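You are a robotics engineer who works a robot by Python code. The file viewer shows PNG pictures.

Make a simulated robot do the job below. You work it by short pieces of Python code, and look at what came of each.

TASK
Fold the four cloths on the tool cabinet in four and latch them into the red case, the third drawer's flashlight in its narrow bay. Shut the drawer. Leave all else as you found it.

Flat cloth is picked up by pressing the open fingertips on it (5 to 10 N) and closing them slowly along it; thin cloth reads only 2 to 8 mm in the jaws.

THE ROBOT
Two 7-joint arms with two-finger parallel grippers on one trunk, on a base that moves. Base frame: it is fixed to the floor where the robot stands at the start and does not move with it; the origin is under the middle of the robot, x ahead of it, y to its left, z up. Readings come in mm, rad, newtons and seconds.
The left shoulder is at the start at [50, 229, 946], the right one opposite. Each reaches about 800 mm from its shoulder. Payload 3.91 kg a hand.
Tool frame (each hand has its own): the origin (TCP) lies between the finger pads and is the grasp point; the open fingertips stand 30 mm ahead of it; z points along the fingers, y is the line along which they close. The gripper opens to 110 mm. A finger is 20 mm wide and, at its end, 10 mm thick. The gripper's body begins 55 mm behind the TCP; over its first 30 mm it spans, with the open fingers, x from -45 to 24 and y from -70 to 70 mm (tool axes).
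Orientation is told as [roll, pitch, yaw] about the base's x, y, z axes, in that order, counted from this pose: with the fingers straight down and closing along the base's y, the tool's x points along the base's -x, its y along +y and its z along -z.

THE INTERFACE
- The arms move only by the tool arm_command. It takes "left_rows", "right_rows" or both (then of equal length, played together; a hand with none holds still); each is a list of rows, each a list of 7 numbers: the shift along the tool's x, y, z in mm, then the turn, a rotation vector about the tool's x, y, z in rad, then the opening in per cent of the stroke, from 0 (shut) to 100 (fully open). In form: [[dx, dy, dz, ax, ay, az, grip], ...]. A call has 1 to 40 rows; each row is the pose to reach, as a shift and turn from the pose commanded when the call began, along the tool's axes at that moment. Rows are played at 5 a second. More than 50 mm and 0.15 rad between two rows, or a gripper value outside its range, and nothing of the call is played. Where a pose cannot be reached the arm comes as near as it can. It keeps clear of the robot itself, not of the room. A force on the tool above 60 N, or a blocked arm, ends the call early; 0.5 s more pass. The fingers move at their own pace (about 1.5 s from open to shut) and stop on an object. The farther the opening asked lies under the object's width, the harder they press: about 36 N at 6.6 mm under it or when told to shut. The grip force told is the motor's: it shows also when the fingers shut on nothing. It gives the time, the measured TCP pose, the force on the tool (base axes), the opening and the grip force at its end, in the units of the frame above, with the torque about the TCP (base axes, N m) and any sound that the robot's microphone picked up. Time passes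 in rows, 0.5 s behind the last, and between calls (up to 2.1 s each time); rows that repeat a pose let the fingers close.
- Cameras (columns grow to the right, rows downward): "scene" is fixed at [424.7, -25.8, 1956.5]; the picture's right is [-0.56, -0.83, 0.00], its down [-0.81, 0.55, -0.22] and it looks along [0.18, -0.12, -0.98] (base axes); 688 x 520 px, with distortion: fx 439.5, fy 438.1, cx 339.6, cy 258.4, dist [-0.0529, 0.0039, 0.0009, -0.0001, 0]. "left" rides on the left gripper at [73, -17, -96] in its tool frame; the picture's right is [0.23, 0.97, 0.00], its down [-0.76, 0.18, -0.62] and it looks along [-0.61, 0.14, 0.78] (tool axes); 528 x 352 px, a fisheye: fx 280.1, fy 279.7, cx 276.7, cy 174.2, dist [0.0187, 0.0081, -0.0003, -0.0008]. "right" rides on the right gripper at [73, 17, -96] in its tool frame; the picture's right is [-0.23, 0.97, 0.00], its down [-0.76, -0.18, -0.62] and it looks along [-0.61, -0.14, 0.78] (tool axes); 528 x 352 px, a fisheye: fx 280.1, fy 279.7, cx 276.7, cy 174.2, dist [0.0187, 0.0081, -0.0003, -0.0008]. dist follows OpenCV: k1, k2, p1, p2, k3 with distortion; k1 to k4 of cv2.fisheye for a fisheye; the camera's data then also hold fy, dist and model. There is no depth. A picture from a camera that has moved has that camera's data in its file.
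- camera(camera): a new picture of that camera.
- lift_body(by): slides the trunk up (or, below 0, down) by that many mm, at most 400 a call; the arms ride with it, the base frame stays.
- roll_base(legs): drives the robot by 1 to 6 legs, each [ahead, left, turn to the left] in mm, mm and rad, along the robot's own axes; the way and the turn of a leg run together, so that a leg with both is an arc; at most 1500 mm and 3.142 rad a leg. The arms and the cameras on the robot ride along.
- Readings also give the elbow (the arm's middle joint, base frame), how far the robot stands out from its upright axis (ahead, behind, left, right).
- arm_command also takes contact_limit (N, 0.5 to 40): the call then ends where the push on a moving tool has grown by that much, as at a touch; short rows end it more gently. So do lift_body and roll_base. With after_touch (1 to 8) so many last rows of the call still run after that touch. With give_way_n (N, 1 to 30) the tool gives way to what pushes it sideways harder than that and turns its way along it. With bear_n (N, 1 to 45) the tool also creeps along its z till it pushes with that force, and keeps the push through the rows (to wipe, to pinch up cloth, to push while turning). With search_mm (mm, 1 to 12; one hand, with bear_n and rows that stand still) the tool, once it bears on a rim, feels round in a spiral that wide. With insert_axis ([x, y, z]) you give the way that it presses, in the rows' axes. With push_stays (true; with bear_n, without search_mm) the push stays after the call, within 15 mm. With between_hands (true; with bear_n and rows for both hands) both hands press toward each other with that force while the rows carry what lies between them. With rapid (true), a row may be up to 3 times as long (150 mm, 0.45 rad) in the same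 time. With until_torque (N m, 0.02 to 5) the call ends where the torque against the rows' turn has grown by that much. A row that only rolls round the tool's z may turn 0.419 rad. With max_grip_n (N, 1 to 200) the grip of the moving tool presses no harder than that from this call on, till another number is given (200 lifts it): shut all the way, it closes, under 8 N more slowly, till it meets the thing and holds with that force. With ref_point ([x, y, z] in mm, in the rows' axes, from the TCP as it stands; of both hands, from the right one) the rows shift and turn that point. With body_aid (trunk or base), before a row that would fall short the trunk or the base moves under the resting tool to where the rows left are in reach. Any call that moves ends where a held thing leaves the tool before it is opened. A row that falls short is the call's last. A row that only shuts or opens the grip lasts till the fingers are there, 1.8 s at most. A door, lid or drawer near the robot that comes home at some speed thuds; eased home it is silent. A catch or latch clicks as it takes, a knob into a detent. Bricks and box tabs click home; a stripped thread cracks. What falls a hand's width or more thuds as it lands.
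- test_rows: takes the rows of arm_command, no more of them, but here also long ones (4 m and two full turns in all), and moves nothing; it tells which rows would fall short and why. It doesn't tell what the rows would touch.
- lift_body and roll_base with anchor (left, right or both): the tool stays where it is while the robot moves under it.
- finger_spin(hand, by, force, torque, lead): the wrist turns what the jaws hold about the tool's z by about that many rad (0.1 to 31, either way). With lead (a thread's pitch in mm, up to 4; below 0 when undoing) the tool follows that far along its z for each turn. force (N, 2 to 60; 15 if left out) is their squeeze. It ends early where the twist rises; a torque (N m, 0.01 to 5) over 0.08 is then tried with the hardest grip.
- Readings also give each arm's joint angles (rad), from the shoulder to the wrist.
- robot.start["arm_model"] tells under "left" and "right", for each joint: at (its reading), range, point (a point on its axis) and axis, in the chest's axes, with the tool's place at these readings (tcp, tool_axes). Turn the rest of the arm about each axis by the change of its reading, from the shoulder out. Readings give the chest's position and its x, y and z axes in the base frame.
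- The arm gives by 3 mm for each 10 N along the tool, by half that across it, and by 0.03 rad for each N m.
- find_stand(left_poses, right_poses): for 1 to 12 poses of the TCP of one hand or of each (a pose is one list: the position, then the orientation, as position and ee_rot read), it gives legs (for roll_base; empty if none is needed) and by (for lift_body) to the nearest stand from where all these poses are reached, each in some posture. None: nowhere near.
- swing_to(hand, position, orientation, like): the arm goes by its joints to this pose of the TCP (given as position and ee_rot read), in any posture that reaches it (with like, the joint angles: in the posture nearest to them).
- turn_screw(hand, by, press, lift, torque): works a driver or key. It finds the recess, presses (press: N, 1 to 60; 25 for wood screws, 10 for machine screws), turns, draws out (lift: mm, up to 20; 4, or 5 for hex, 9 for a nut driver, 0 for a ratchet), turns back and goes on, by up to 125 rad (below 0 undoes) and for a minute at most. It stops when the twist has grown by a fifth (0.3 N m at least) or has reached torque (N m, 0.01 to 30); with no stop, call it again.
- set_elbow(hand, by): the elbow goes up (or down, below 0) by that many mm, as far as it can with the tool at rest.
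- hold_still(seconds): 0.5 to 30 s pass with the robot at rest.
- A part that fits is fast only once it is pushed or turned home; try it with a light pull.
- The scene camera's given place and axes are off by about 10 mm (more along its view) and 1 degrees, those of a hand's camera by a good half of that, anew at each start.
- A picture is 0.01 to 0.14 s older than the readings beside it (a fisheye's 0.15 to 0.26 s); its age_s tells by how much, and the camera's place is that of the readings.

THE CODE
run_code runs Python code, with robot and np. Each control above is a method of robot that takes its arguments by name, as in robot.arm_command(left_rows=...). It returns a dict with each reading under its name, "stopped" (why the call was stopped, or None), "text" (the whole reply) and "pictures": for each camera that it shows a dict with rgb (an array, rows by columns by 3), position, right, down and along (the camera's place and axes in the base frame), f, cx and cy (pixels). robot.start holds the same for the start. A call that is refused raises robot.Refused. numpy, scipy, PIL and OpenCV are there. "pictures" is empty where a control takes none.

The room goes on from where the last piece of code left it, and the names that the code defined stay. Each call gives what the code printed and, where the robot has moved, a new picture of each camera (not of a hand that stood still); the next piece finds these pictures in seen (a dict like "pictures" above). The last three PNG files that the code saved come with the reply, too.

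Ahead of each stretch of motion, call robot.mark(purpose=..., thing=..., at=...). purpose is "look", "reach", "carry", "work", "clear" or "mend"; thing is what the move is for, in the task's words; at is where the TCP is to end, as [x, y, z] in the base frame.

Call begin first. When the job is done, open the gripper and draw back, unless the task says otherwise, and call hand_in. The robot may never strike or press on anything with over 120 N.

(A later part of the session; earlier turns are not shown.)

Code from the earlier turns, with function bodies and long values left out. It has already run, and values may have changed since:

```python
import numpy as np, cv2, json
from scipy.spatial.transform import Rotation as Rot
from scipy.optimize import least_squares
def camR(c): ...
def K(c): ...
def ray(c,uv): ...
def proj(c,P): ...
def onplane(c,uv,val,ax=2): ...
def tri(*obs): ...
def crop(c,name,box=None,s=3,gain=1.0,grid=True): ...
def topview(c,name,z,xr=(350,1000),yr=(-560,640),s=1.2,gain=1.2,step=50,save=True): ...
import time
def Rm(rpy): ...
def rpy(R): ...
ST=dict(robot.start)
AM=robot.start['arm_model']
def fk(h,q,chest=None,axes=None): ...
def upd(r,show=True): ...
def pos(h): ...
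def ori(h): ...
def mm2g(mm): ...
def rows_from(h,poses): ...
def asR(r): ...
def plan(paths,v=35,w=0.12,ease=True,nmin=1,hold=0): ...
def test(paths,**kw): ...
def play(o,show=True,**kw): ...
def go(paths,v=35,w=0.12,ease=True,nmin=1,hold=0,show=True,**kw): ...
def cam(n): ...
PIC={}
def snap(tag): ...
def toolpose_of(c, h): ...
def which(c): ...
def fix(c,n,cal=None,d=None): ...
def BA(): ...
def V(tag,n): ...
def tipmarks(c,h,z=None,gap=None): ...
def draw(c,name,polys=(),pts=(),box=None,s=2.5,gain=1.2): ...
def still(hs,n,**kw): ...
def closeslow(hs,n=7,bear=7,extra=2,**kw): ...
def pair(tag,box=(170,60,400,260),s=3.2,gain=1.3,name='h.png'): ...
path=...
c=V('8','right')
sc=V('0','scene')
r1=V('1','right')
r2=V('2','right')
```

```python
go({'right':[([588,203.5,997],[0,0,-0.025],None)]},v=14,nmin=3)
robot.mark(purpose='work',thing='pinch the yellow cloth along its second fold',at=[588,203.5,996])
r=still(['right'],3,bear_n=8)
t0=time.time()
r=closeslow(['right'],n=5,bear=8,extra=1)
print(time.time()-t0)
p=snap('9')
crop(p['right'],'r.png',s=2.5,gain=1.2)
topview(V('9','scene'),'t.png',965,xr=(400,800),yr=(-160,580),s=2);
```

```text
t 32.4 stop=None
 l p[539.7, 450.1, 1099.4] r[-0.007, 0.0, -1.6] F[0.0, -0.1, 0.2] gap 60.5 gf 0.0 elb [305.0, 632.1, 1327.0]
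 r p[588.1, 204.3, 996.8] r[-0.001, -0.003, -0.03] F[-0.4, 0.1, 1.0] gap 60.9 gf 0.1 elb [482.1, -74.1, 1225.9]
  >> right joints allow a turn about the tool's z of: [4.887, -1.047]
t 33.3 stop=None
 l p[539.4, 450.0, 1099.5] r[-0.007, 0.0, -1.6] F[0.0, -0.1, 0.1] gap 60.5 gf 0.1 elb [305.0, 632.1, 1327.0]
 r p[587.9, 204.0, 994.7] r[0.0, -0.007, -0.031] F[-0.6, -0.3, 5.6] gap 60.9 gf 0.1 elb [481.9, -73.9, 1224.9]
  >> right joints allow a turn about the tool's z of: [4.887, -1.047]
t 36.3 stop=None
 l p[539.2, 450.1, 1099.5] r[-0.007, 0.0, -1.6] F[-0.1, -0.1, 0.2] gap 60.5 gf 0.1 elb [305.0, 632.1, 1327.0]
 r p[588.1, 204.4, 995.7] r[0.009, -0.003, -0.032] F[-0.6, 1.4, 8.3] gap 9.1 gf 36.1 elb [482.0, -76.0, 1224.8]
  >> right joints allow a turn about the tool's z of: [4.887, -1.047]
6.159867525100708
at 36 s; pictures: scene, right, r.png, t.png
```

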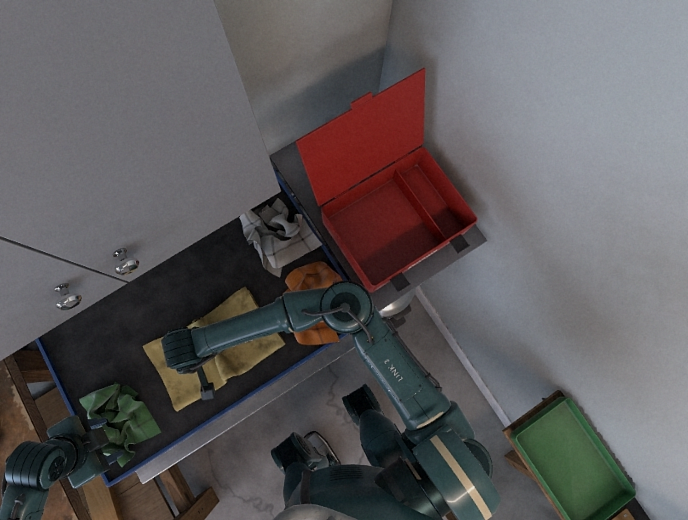

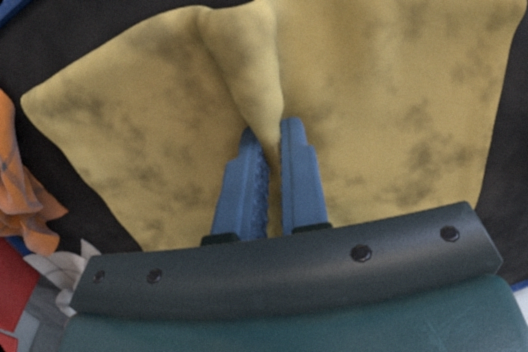

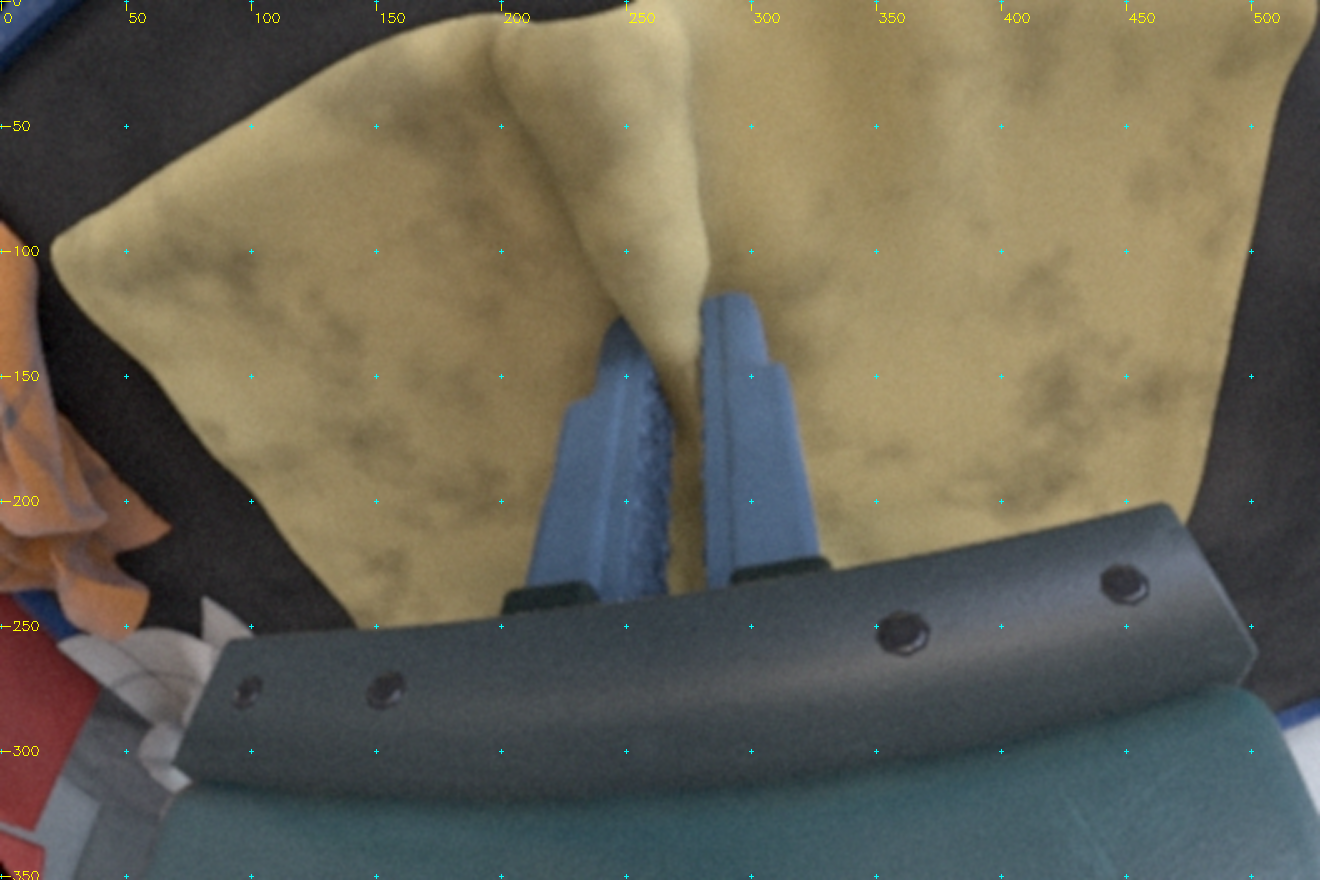

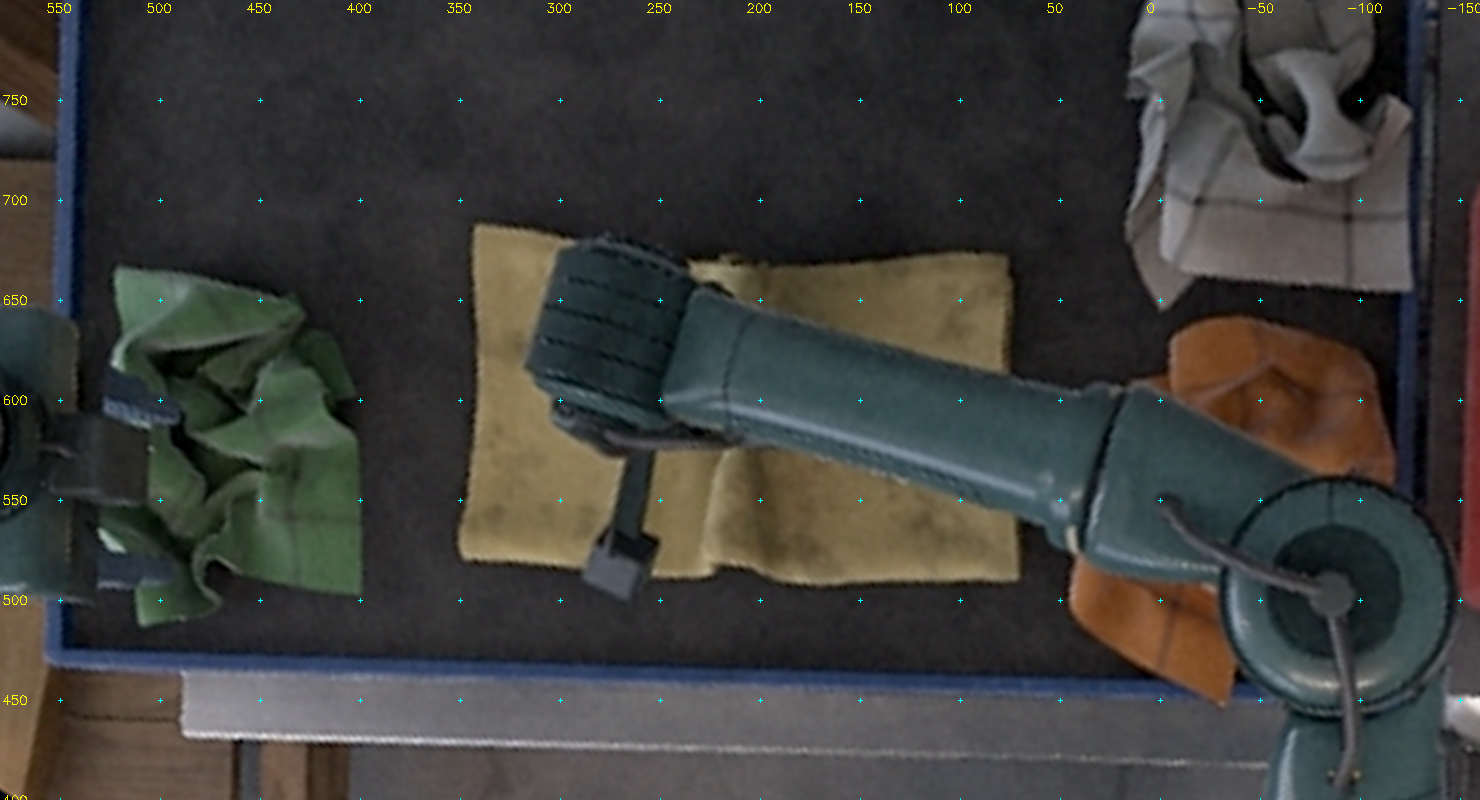

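```python
robot.mark(purpose='carry',thing='the yellow cloth, folded in four, to the red case',at=[600,-315,1015])
path={'right':[([586,204,1060],None,0),([570,200,1150],None,0),([555,150,1215],None,0)]}
go(path,v=24)
p=snap('10')
crop(p['right'],'r.png',s=2,gain=1.2)
crop(p['left'],'l.png',s=2,gain=1.2)
```

```text
t 39.2 stop=None
 l p[539.8, 450.2, 1099.3] r[-0.007, 0.0, -1.6] F[0.0, 0.0, 0.1] gap 60.5 gf 0.0 elb [305.0, 632.1, 1327.0]
 r p[554.9, 151.2, 1210.9] r[-0.004, -0.002, -0.031] F[-0.4, 0.2, -0.7] gap 8.8 gf 36.1 elb [453.9, -122.0, 1327.1]
  >> right joints allow a turn about the tool's z of: [5.411, -1.222]
at 40 s; pictures: scene, right, r.png, l.png
```

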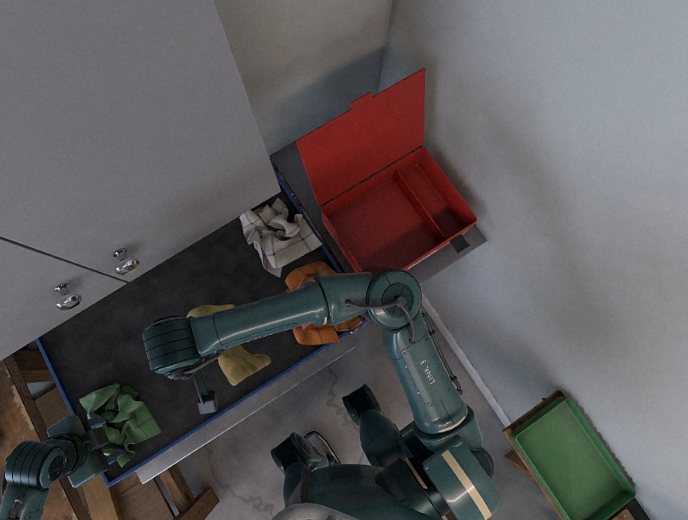

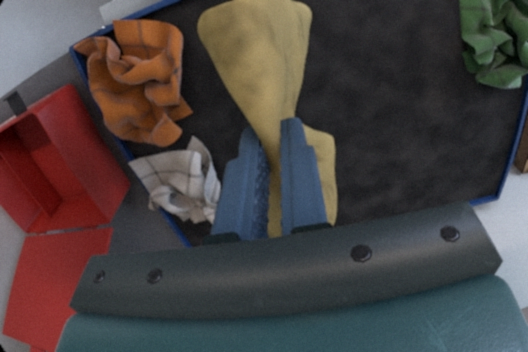

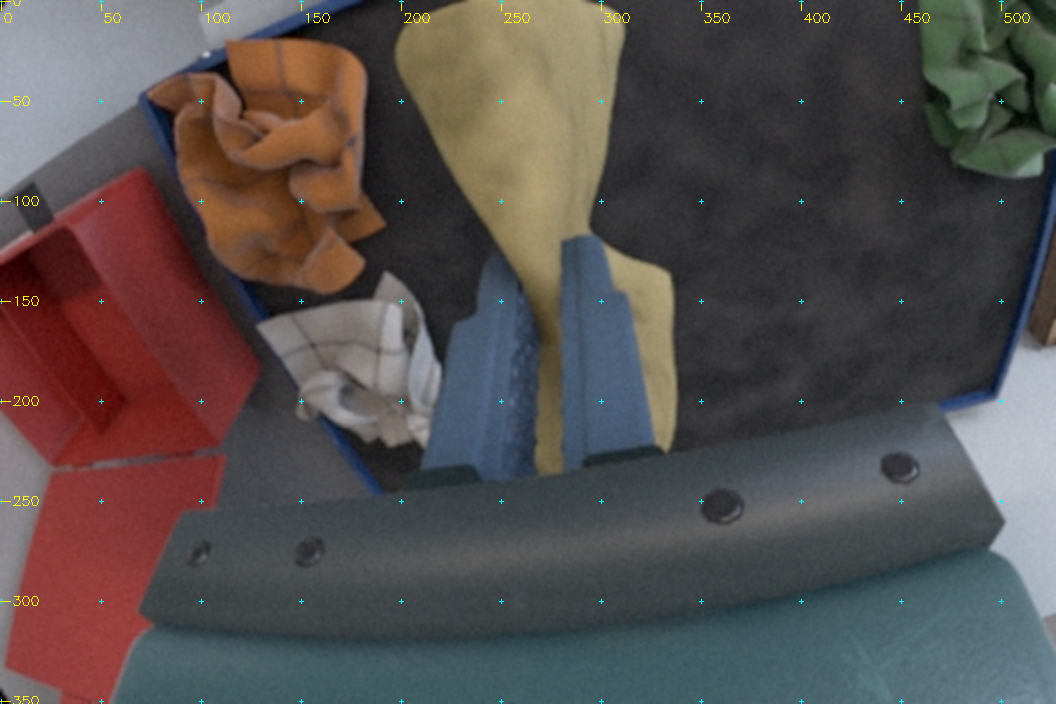

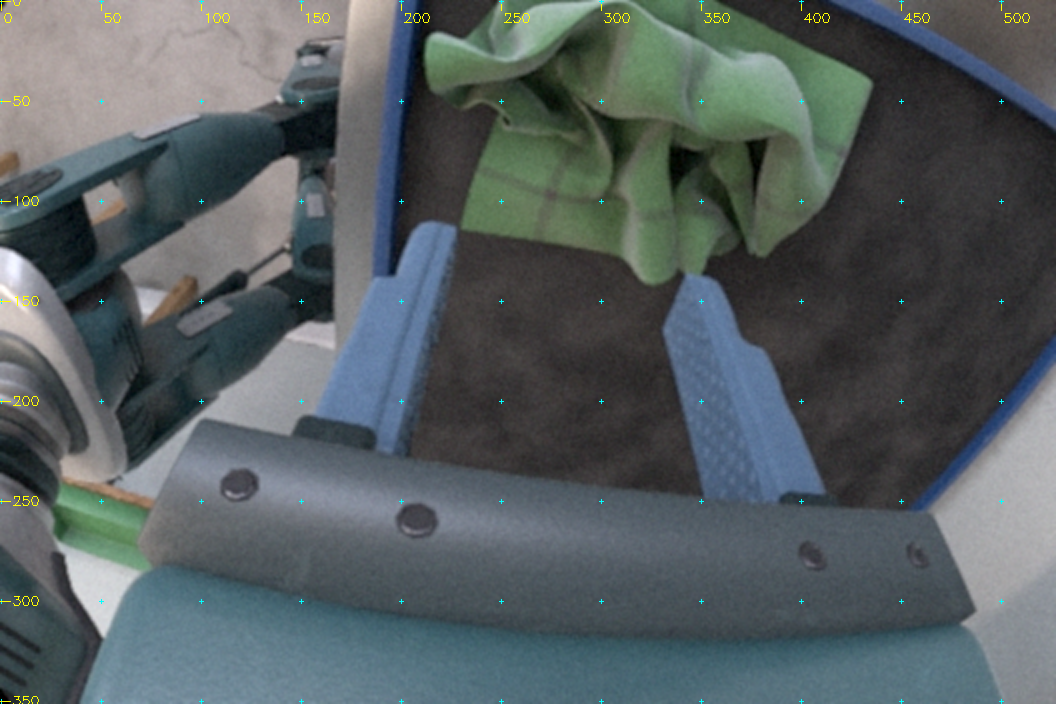

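```python
Yc=[0,0,-0.035]
path={'right':[([575,20,1205],Yc,0),([595,-120,1195],None,0),([596,-165,1185],None,0),([595,-202,1150],None,0),([594,-236,1100],None,0)]}
test(path,v=30)
go(path,v=30)
p=snap('11')
crop(p['right'],'r.png',s=2.5,gain=1.3)
```

```text
16 rows: every row is in reach
t 45.0 stop=None
 l p[539.8, 450.1, 1099.3] r[-0.007, 0.0, -1.6] F[0.0, -0.1, 0.2] gap 60.5 gf 0.0 elb [305.0, 633.0, 1325.2]
 r p[595.9, -235.3, 1098.2] r[0.002, 0.0, -0.03] F[-0.3, 0.5, -0.1] gap 8.8 gf 35.5 elb [321.0, -349.0, 1244.0]
  >> right joints allow a turn about the tool's z of: [5.585, -0.349]
at 45 s; pictures: scene, right, r.png
```

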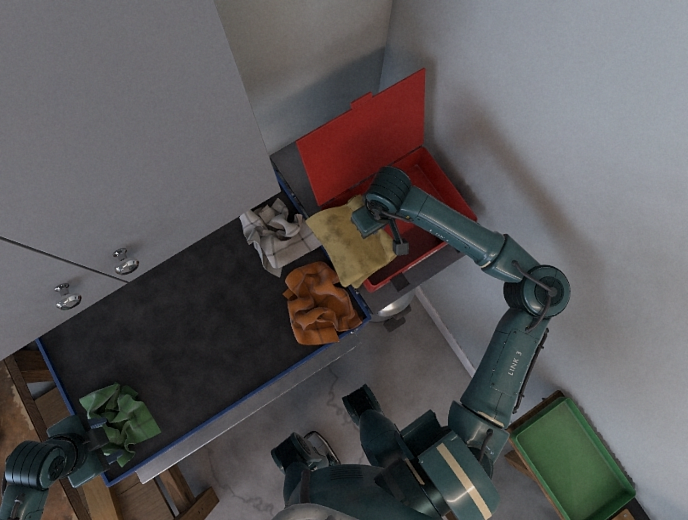

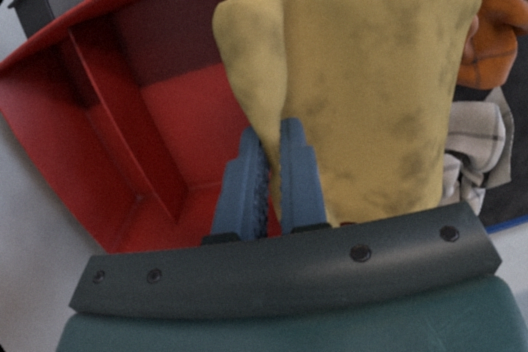

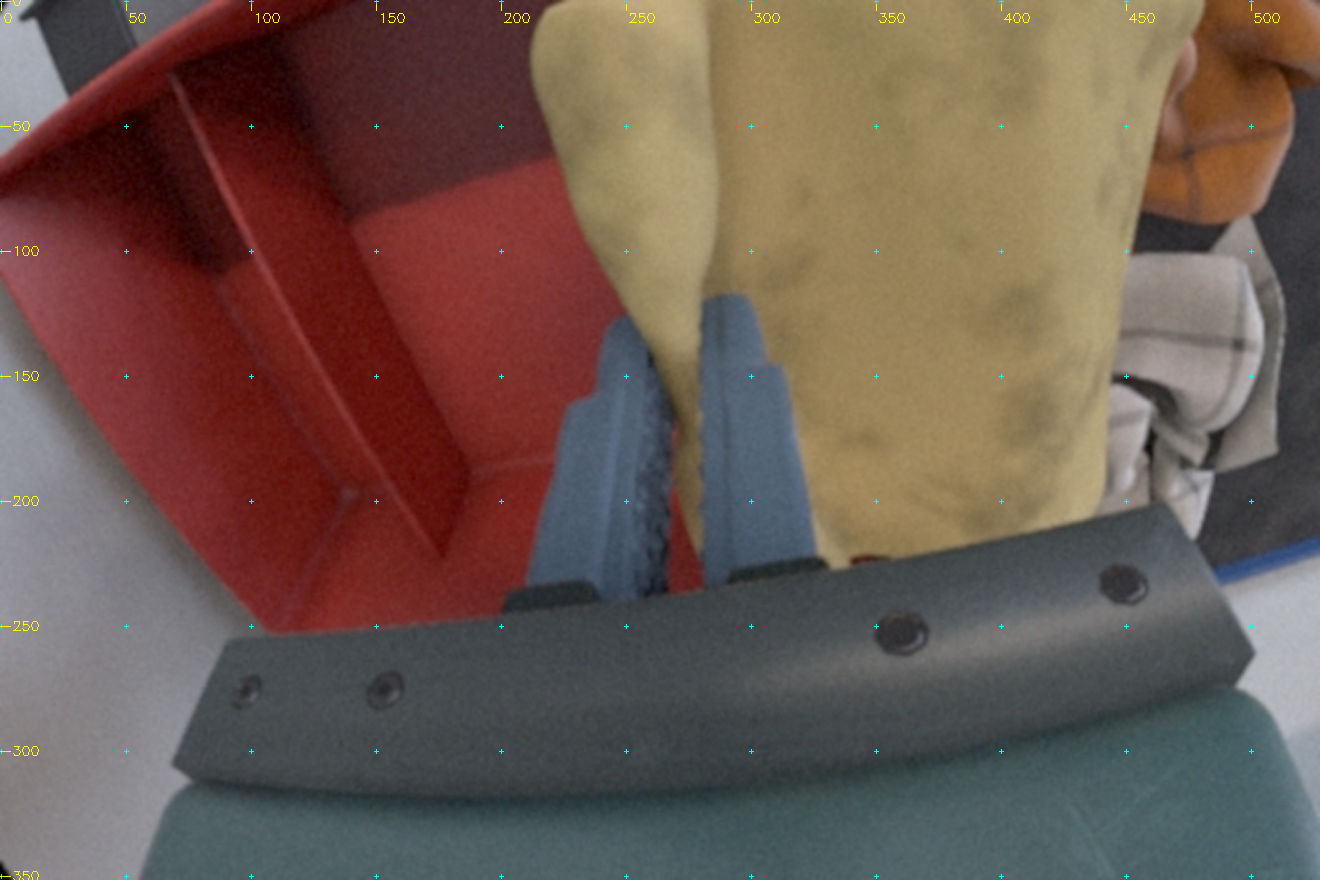

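```python
c=V('11','right')
print('floor back divider',tri((sc,(392,178.5)),(r2,(89,232)),(c,(187,188))))
print('divider top back',tri((sc,(396,169.5)),(r2,(80,249)),(c,(176,222))))
print('floor back-right',tri((sc,(416.5,164)),(r2,(66,237)),(c,(138,197))))
print('divider top front',tri((sc,(444.5,238)),(c,(68,29))))
topview(V('11','scene'),'t.png',1050,xr=(430,760),yr=(-470,-50),s=3);
```

```text
floor back divider (array([ 695.1, -359.2,  965.6]), [2.6, 3.6, 5.3])
divider top back (array([ 698. , -363.4, 1010.6]), [2.3, 3.9, 3.7])
floor back-right (array([ 687.7, -423.2,  978.3]), [1.0, 4.8, 5.7])
divider top front (array([ 498.2, -347.3, 1033.1]), [0.7, 0.7])
at 45 s; pictures: t.png
```

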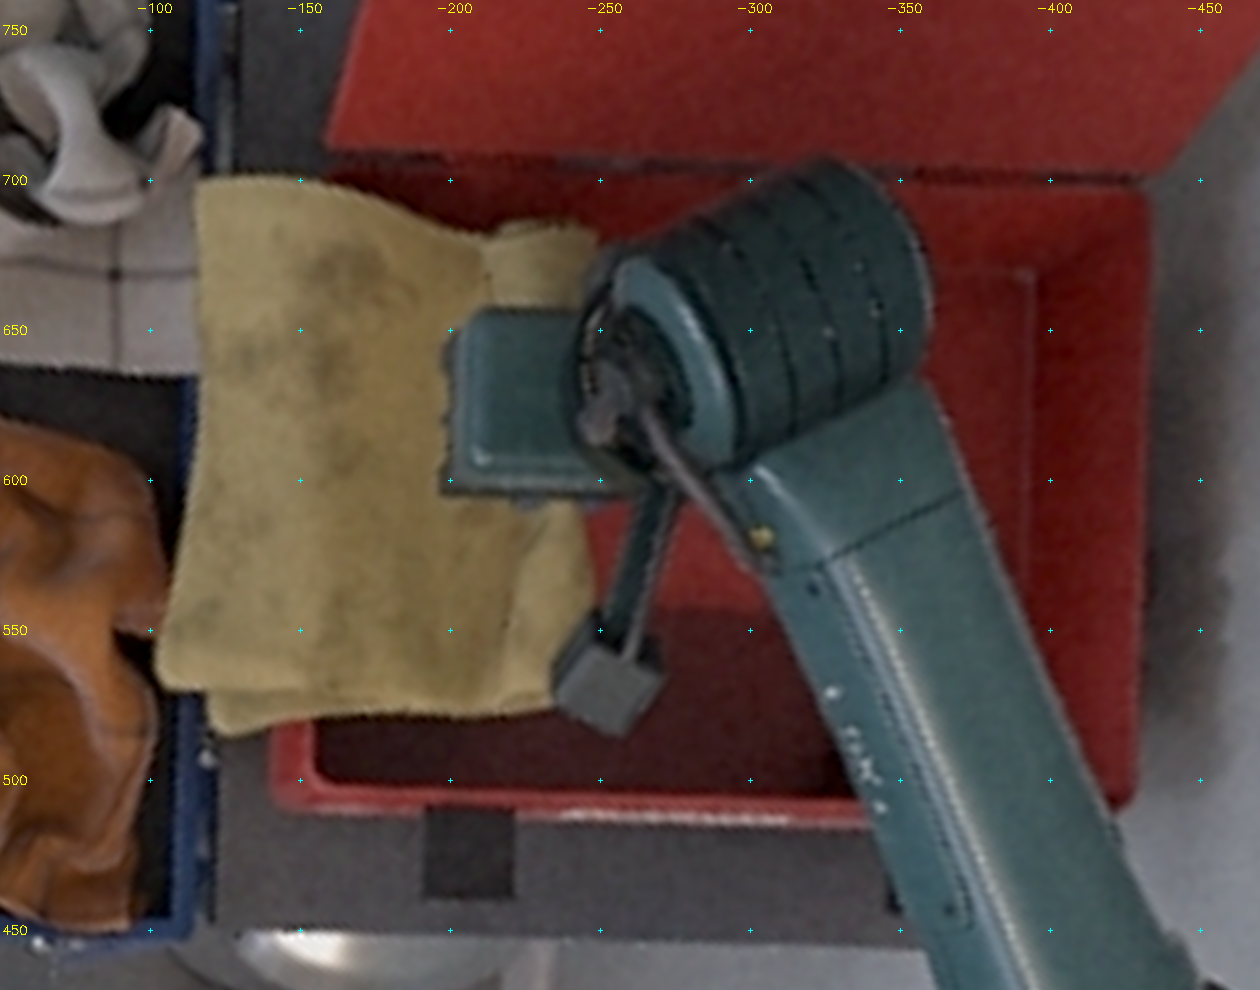

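```python
path={'right':[([590,-262,1058],None,0),([587,-290,1030],None,0),([587,-314,1019],None,0)]}
go(path,v=15)
p=snap('12')
crop(p['right'],'r.png',s=2.5,gain=1.3)
topview(V('12','scene'),'t.png',980,xr=(430,760),yr=(-500,-80),s=3);
```

```text
t 47.8 stop=None
 l p[539.8, 450.1, 1099.3] r[-0.007, 0.0, -1.6] F[0.0, 0.0, 0.2] gap 60.5 gf 0.1 elb [305.0, 633.0, 1325.2]
 r p[586.8, -314.6, 1019.0] r[0.002, 0.0, -0.03] F[-0.6, 0.7, -0.2] gap 8.8 gf 35.8 elb [290.0, -366.1, 1217.0]
  >> right joints allow a turn about the tool's z of: [5.76, 0.0]
at 48 s; pictures: scene, right, r.png, t.png
```

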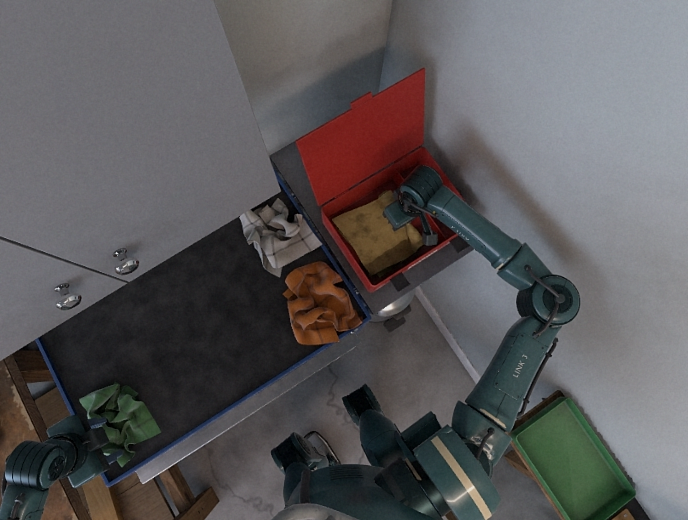

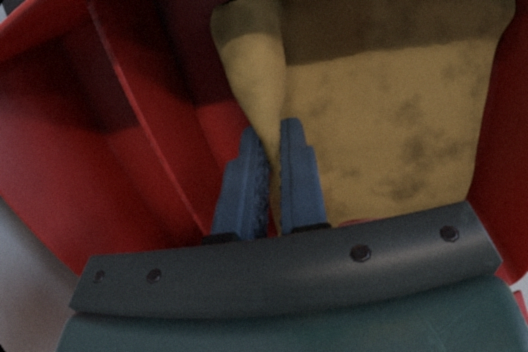

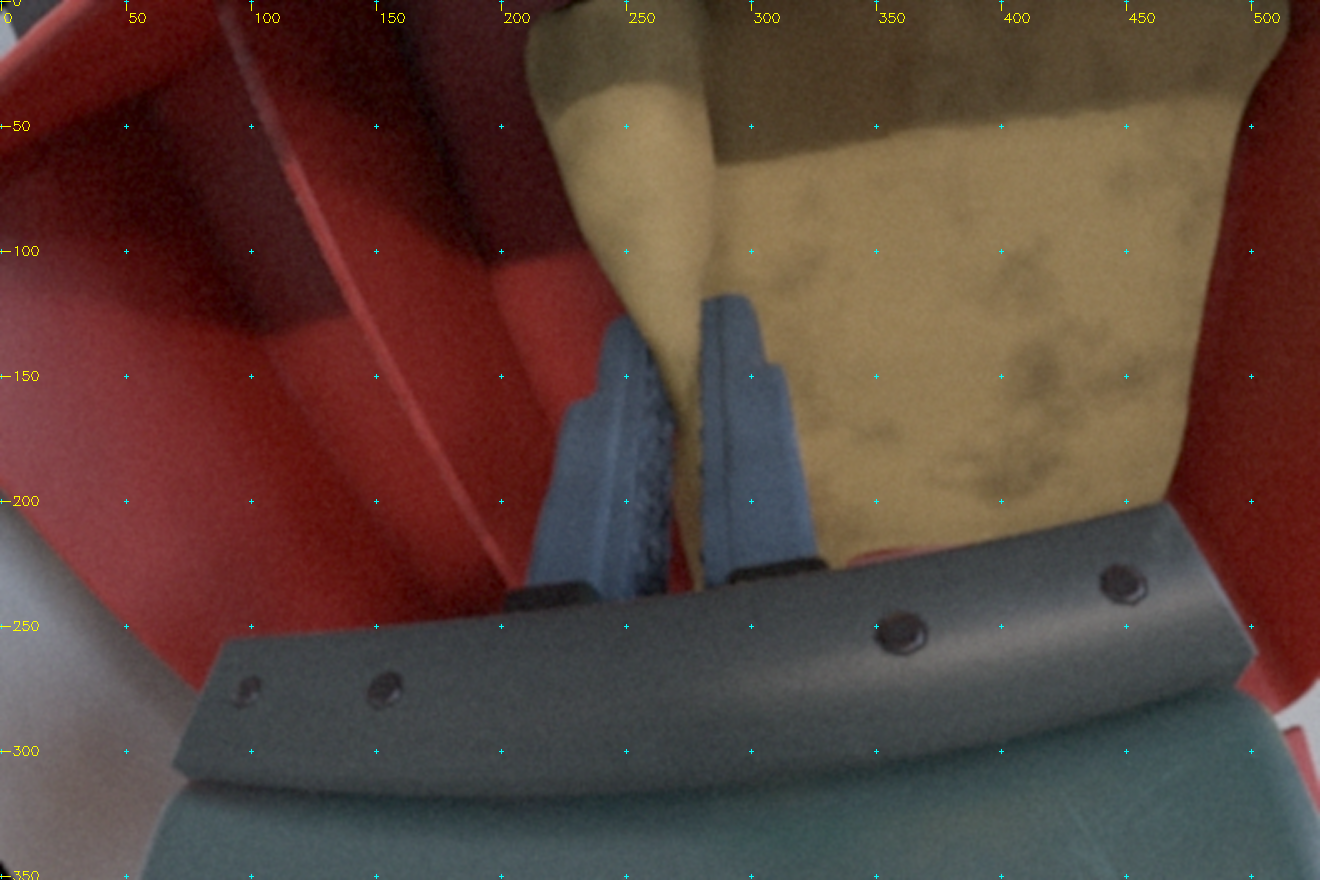

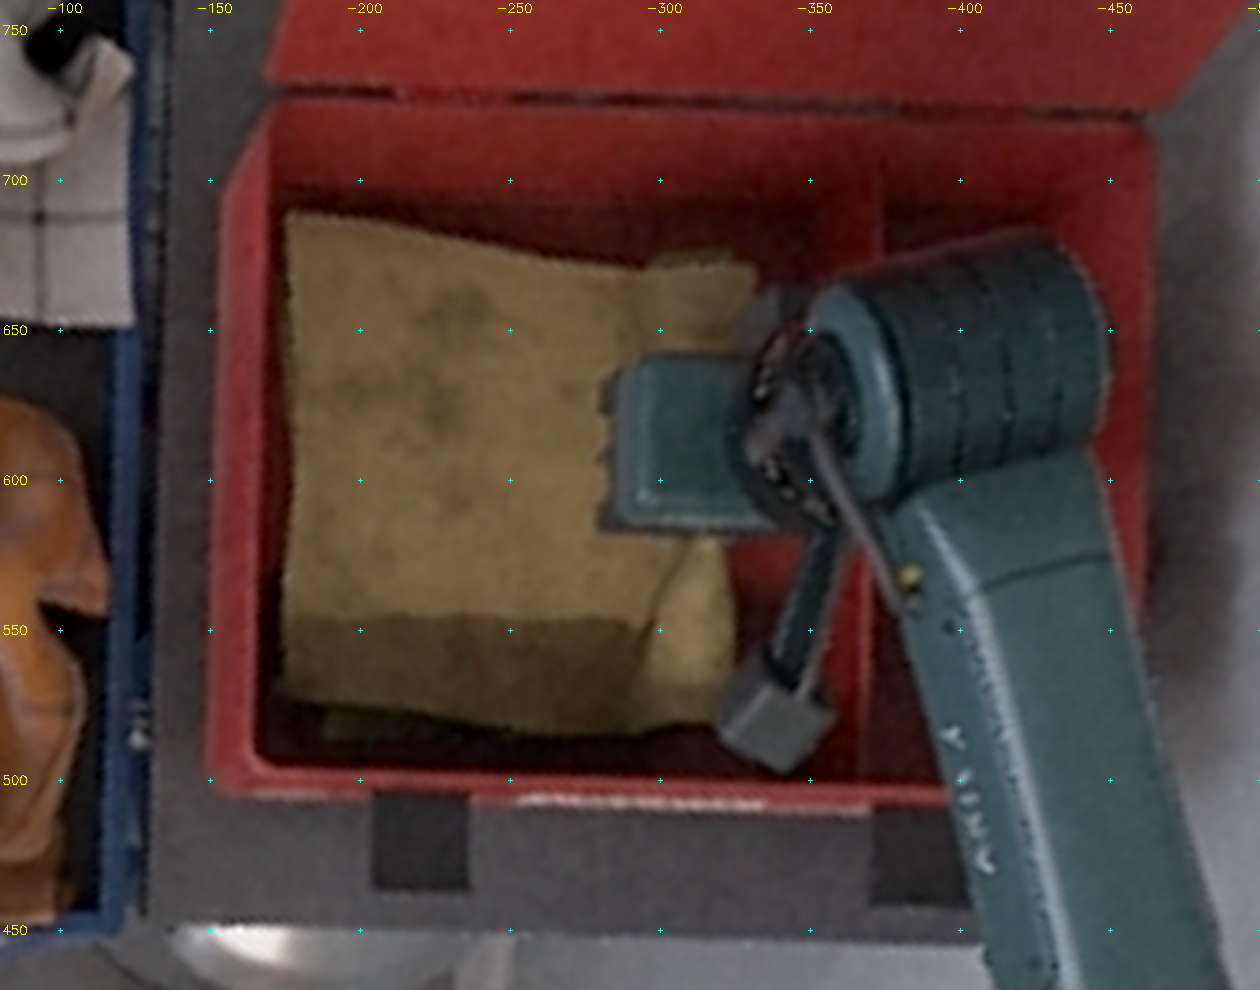

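```python
robot.mark(purpose='clear',thing='let go of the yellow cloth in the red case',at=[570,-250,1140])
p0=pos('right');R_=ori('right')
o={'right':[(p0+[0,0,0],R_,18),(p0+[0,0,1],R_,30),(p0+[0,0,5],R_,30),(p0+[0,-1,18],R_,30),(p0+[0,-2,40],R_,30),(p0+[0,0,68],R_,32),(p0+[-4,15,95],Rm([0,0,-0.1]),35),(p0+[-12,45,115],Rm([0,0,-0.2]),35),(p0+[-18,65,122],Rm([0,0,-0.27]),35)]}
play(o)
p=snap('13')
crop(p['right'],'r.png',s=2.5,gain=1.3)
crop(PIC['2']['right'],'a.png',(105,55,275,205),s=7,gain=1.3)
crop(PIC['10']['right'],'b.png',(60,5,230,160),s=7,gain=1.3)
```

```text
t 50.4 stop=None
 l p[539.7, 450.0, 1099.3] r[-0.007, 0.0, -1.6] F[-0.1, 0.0, 0.1] gap 60.5 gf 0.1 elb [304.9, 632.9, 1324.1]
 r p[568.3, -248.8, 1141.3] r[-0.001, -0.002, -0.272] F[-0.2, 0.3, 0.1] gap 38.1 gf 0.1 elb [300.0, -358.1, 1252.1]
  >> right joints allow a turn about the tool's z of: [5.411, -0.524]
at 50 s; pictures: scene, right, r.png, a.png, b.png
```

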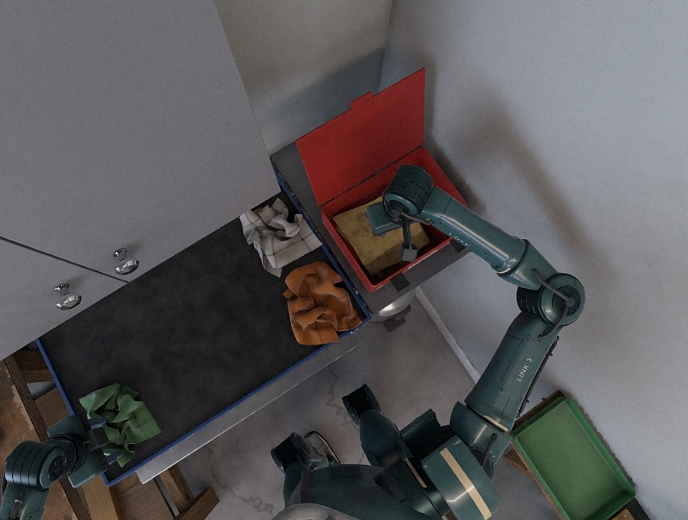

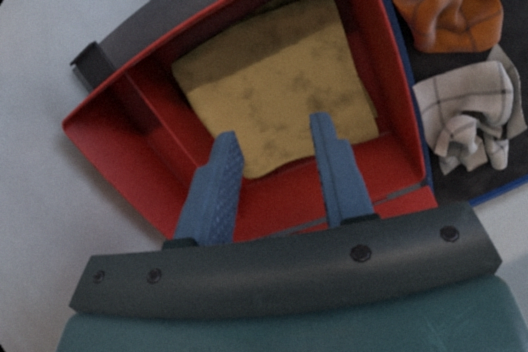

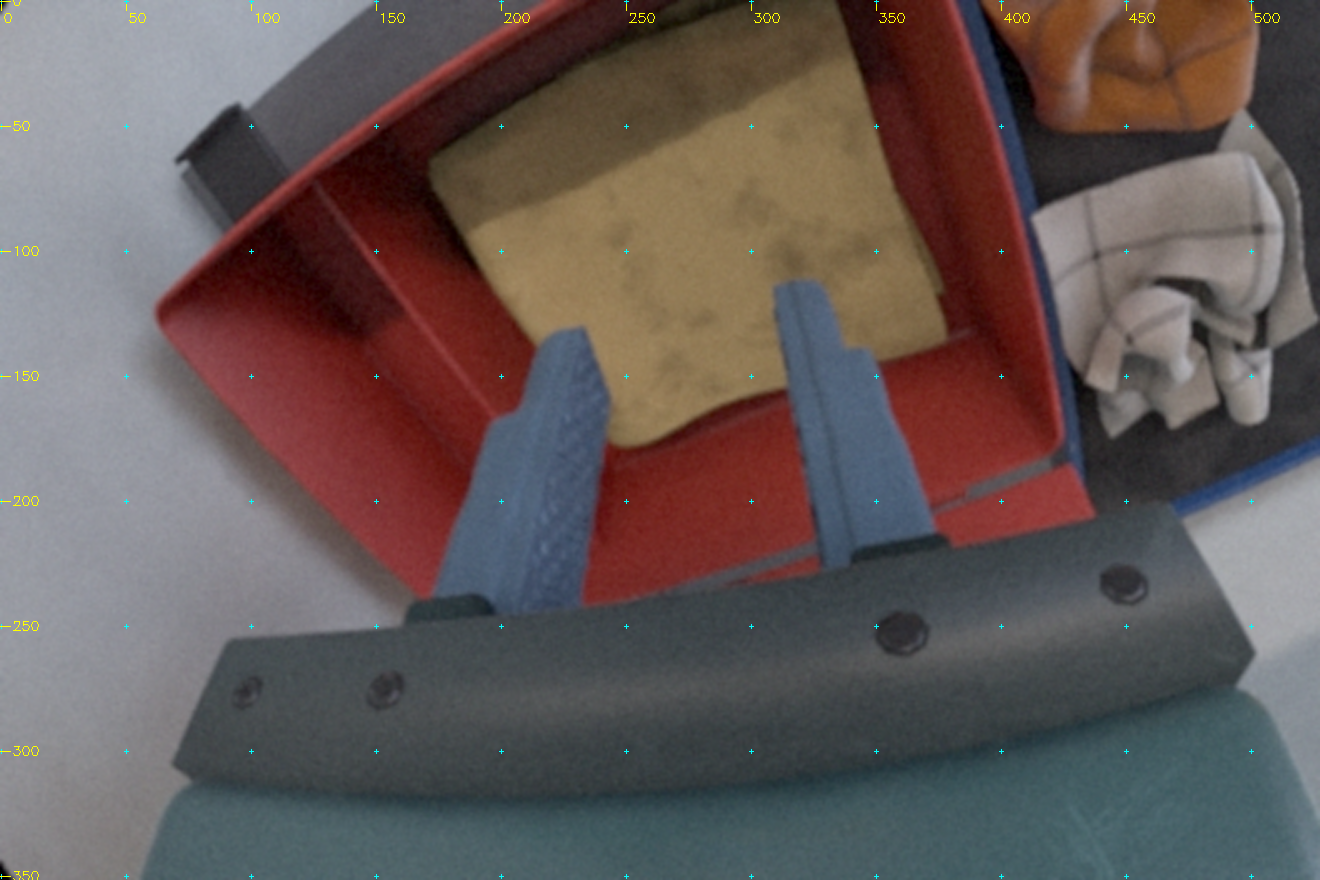

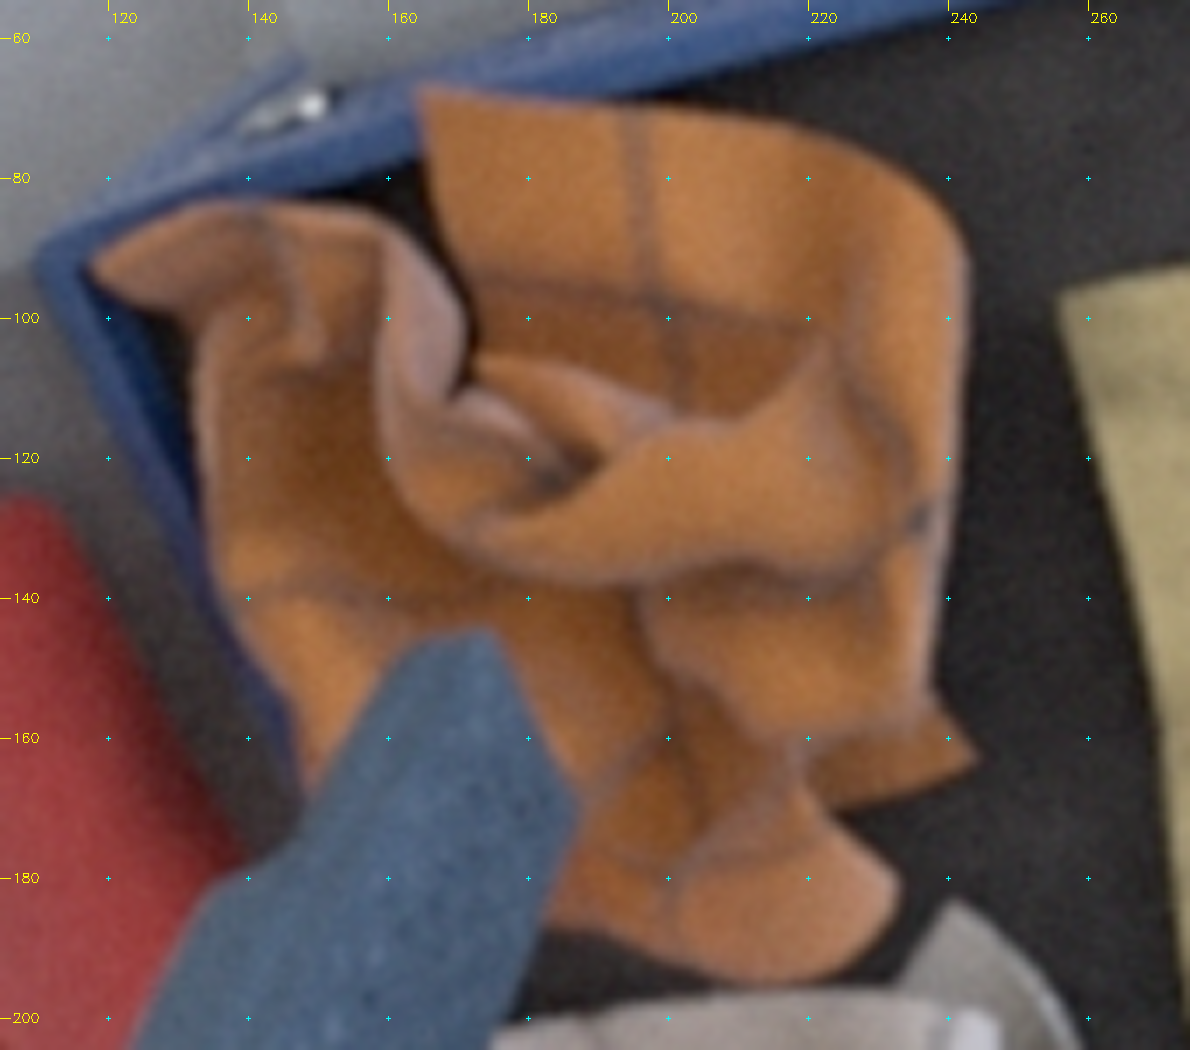

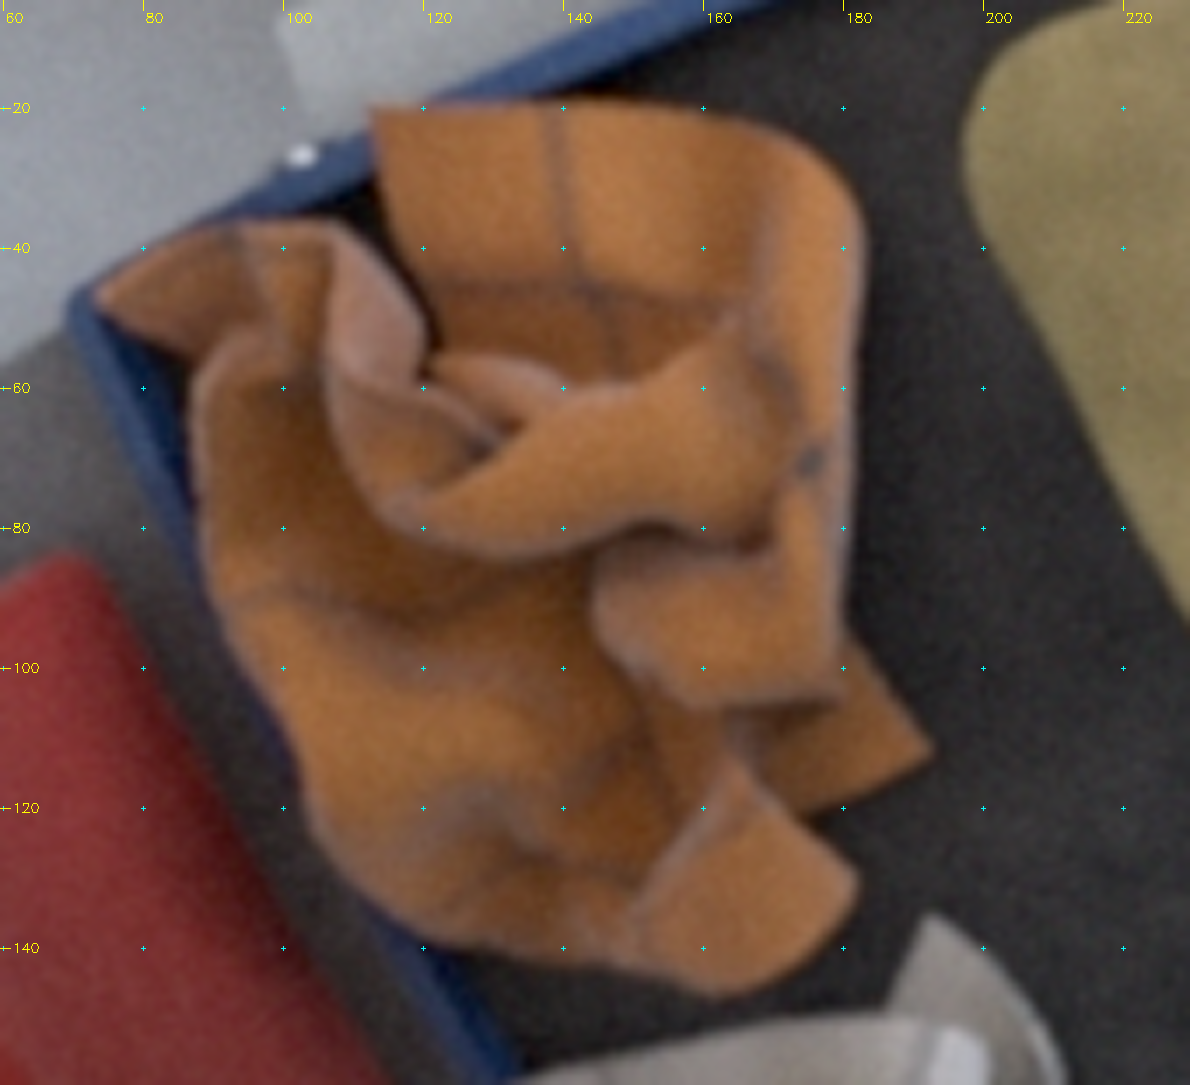

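```python
r10=V('10','right')
print('D',tri((r2,(164.5,66.8)),(r10,(112.3,19.7)),(r1,(309.3,125.5)),(sc,(338.5,341))))
print('line1 at edge DE',tri((r2,(194.5,69.5)),(r10,(138.5,19)),(r1,(336,130))))
print('cross',tri((r2,(198,97)),(r10,(142.3,46)),(r1,(333.5,152))))
print('line at edge meander',tri((r2,(170,93)),(r10,(118.5,45))))
print('D2',tri((r2,(117.5,92.5)),(r10,(73,47)),(r1,(256.5,143.5))))
print('D2 line at edge',tri((r2,(141.5,85)),(r10,(93,37.5))))
print('E',tri((r2,(244,163)),(r10,(193,111.5)),(sc,(282,293.5))))
print('top peak',tri((r2,(222,103)),(r10,(165,49)),(sc,(303,329.5))))
for yw in (-0.15,):
    path={'left':[([500,200,1110],[0,0,-0.8],None),([482,-14,1045],[0,0,yw],mm2g(38)),([482,-14,992],None,None)]}
    test(path)
```

```text
D (array([448.9, -33.1, 967.8]), [2.7, 2.5, 1.8, 2.0])
line1 at edge DE (array([465. ,  -1. , 962.8]), [2.8, 2.2, 0.8])
cross (array([499. ,  -9.2, 964. ]), [3.1, 3.1, 1.5])
line at edge meander (array([482.9, -36.1, 974.7]), [2.2, 2.2])
D2 (array([ 456.1, -104.6,  975.2]), [3.0, 2.7, 1.7])
D2 line at edge (array([458.7, -59.4, 987.2]), [1.4, 1.4])
E (array([610.5,  16.5, 960.8]), [2.6, 1.2, 1.5])
top peak (array([513.5,  20.4, 971.1]), [1.9, 1.5, 0.5])
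17 rows: left hand would fall short: row 7, 8, 9, 10, 11, 12, 13, 14, 15, 16, 17 (row 7: joint 1, 2 at its end (1 is at the shoulder); short by 15.0 mm and 0.052 rad; another posture of the arm reaches the last pose; with body_aid the robot looks for a place from which the rows are in reach)
at 50 s; pictures: scene
```

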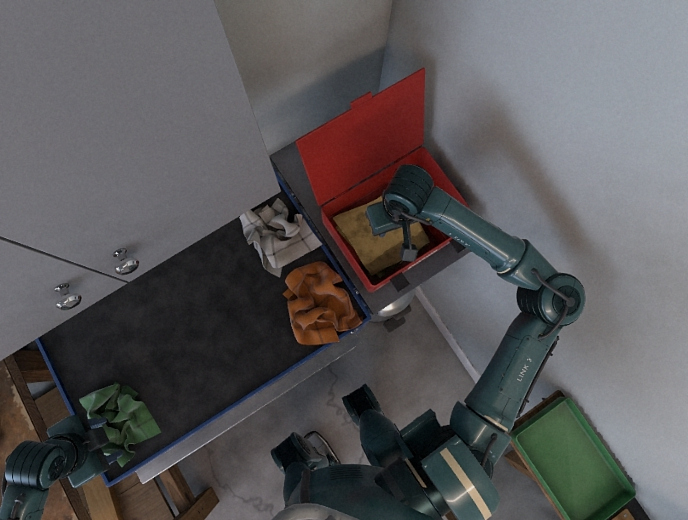

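```python
def ik(h,p,R,q0,elb=None,wq=0.02):
    rg=np.array(AM[h]['range']);R=asR(R)
    def f(q):
        t,Rt,pts=fk(h,q)
        r=[(t-p),200*Rot.from_matrix(R.T@Rt).as_rotvec(),wq*10*(q-q0)]
        if elb is not None: r.append([0.02*(pts[3][2]-elb)])
        return np.concatenate(r)
    s=least_squares(f,np.clip(q0,rg[:,0]+.021,rg[:,1]-.021),bounds=(rg[:,0]+.02,rg[:,1]-.02))
    t,Rt,pts=fk(h,s.x)
    return s.x,np.linalg.norm(t-p),np.linalg.norm(Rot.from_matrix(R.T@Rt).as_rotvec()),pts
qL=np.array(ST['left_joint angles']);print(qL,ST['right_joint angles'])
rng=np.random.default_rng(0);rg=np.array(AM['left']['range'])
tp=np.array([470,200,1150.]);sols=[]
for i in range(60):
    q,e,er,pts=ik('left',tp,[0,0,-0.7],rng.uniform(rg[:,0],rg[:,1]),elb=1290,wq=0.001)
    if e<1 and er<.01 and not any(np.abs(q-s).max()<.2 for s in sols): sols.append(q);print(q,pts[3])
```

```text
[-0.778  2.14   0.846  1.902  1.944 -1.436 -0.88 ] [1.927, 1.185, -1.634, 1.623, -1.422, 1.829, -2.414]
[ 1.856  0.444 -1.425  1.956 -1.228  1.716 -2.289] [ 445.822  495.445 1289.999]
[ 1.856  0.444 -1.425  1.956  1.914 -1.716  0.853] [ 445.808  495.479 1289.999]
at 50 s; pictures: none, as the robot has not moved
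```

```python
for tp,yw in (([480,-5,1100],-0.15),([440,150,1150],-0.4),([400,300,1150],-0.6)):
    q1,e,er,pts=ik('left',np.array(tp,float),[0,0,yw],np.array([1.856,0.444,-1.425,1.956,1.914,-1.716,0.853]),elb=1290,wq=0.001)
    print(tp,q1,e,er,pts[3])
    for s in np.linspace(0,1,9):
        t,Rt,pts=fk('left',qL+(q1-qL)*s);print('   ',t.round(),Rt[:,2].round(2),'elb',pts[3].round(),'wr',pts[5].round())
```

```text
[480, -5, 1100] [ 1.857 -0.214 -1.592  1.353  1.862 -1.552  1.408] 4.425975211551061e-07 2.170525214052693e-09 [ 457.138  294.764 1290.   ]
    [ 540.  450. 1100.] [-0.01  0.   -1.  ] elb [ 305.  633. 1325.] wr [ 541.  450. 1290.]
    [ 525.  551. 1104.] [ 0.08 -0.14 -0.99] elb [ 226.  675. 1283.] wr [ 510.  578. 1291.]
    [ 513.  582. 1064.] [ 0.15 -0.37 -0.92] elb [ 189.  689. 1202.] wr [ 485.  653. 1238.]
    [ 534.  535. 1017.] [ 0.15 -0.62 -0.77] elb [ 209.  674. 1115.] wr [ 505.  652. 1164.]
    [ 574.  422. 1006.] [ 0.04 -0.78 -0.62] elb [ 280.  630. 1059.] wr [ 567.  571. 1124.]
    [ 594.  277. 1039.] [-0.17 -0.81 -0.57] elb [ 371.  562. 1056.] wr [ 626.  430. 1147.]
    [ 568.  139. 1087.] [-0.33 -0.66 -0.68] elb [ 448.  478. 1109.] wr [ 632.  264. 1215.]
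    [ 515.   41. 1109.] [-0.3  -0.36 -0.88] elb [ 481.  386. 1198.] wr [ 572.  110. 1277.]
    [ 480.   -5. 1100.] [ 0.  0. -1.] elb [ 457.  295. 1290.] wr [ 480.   -5. 1290.]
[440, 150, 1150] [ 1.838  0.276 -1.381  1.937  1.909 -1.716  1.308] 1.9091178786889395e-07 1.3783022269596427e-09 [ 461.854  445.643 1290.   ]
    [ 540.  450. 1100.] [-0.01  0.   -1.  ] elb [ 305.  633. 1325.] wr [ 541.  450. 1290.]
    [ 516.  526. 1113.] [ 0.05 -0.09 -0.99] elb [ 234.  669. 1300.] wr [ 507.  542. 1302.]
    [ 496.  549. 1097.] [ 0.09 -0.26 -0.96] elb [ 193.  687. 1241.] wr [ 478.  599. 1280.]
    [ 497.  519. 1075.] [ 0.1  -0.46 -0.88] elb [ 197.  687. 1171.] wr [ 478.  606. 1243.]
    [ 513.  446. 1072.] [ 0.04 -0.61 -0.79] elb [ 244.  667. 1117.] wr [ 506.  563. 1222.]
    [ 522.  351. 1094.] [-0.08 -0.66 -0.75] elb [ 319.  630. 1099.] wr [ 538.  477. 1236.]
    [ 507.  258. 1128.] [-0.19 -0.56 -0.8 ] elb [ 396.  579. 1129.] wr [ 543.  365. 1280.]
    [ 471.  186. 1149.] [-0.18 -0.33 -0.93] elb [ 449.  516. 1198.] wr [ 506.  249. 1325.]
    [ 440.  150. 1150.] [ 0.  0. -1.] elb [ 462.  446. 1290.] wr [ 440.  150. 1340.]
[400, 300, 1150] [ 1.941  0.831 -1.403  2.331  2.06  -1.707  0.952] 2.6952491540506776e-07 1.065757390144739e-09 [ 376.781  595.553 1290.   ]
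    [ 540.  450. 1100.] [-0.01  0.   -1.  ] elb [ 305.  633. 1325.] wr [ 541.  450. 1290.]
    [ 510.  507. 1120.] [ 0.03 -0.04 -1.  ] elb [ 241.  660. 1319.] wr [ 504.  514. 1310.]
    [ 481.  526. 1119.] [ 0.06 -0.15 -0.99] elb [ 196.  679. 1284.] wr [ 469.  555. 1307.]
    [ 465.  508. 1110.] [ 0.07 -0.3  -0.95] elb [ 183.  688. 1234.] wr [ 451.  565. 1291.]
    [ 460.  463. 1108.] [ 0.05 -0.42 -0.9 ] elb [ 203.  688. 1190.] wr [ 451.  544. 1280.]
    [ 455.  405. 1117.] [-0.01 -0.48 -0.88] elb [ 249.  677. 1167.] wr [ 458.  496. 1284.]
    [ 441.  350. 1133.] [-0.08 -0.43 -0.9 ] elb [ 305.  658. 1177.] wr [ 456.  431. 1304.]
    [ 420.  312. 1145.] [-0.08 -0.26 -0.96] elb [ 353.  630. 1220.] wr [ 435.  361. 1327.]
    [ 400.  300. 1150.] [ 0.  0. -1.] elb [ 377.  596. 1290.] wr [ 400.  300. 1340.]
at 50 s; pictures: none, as the robot has not moved
```

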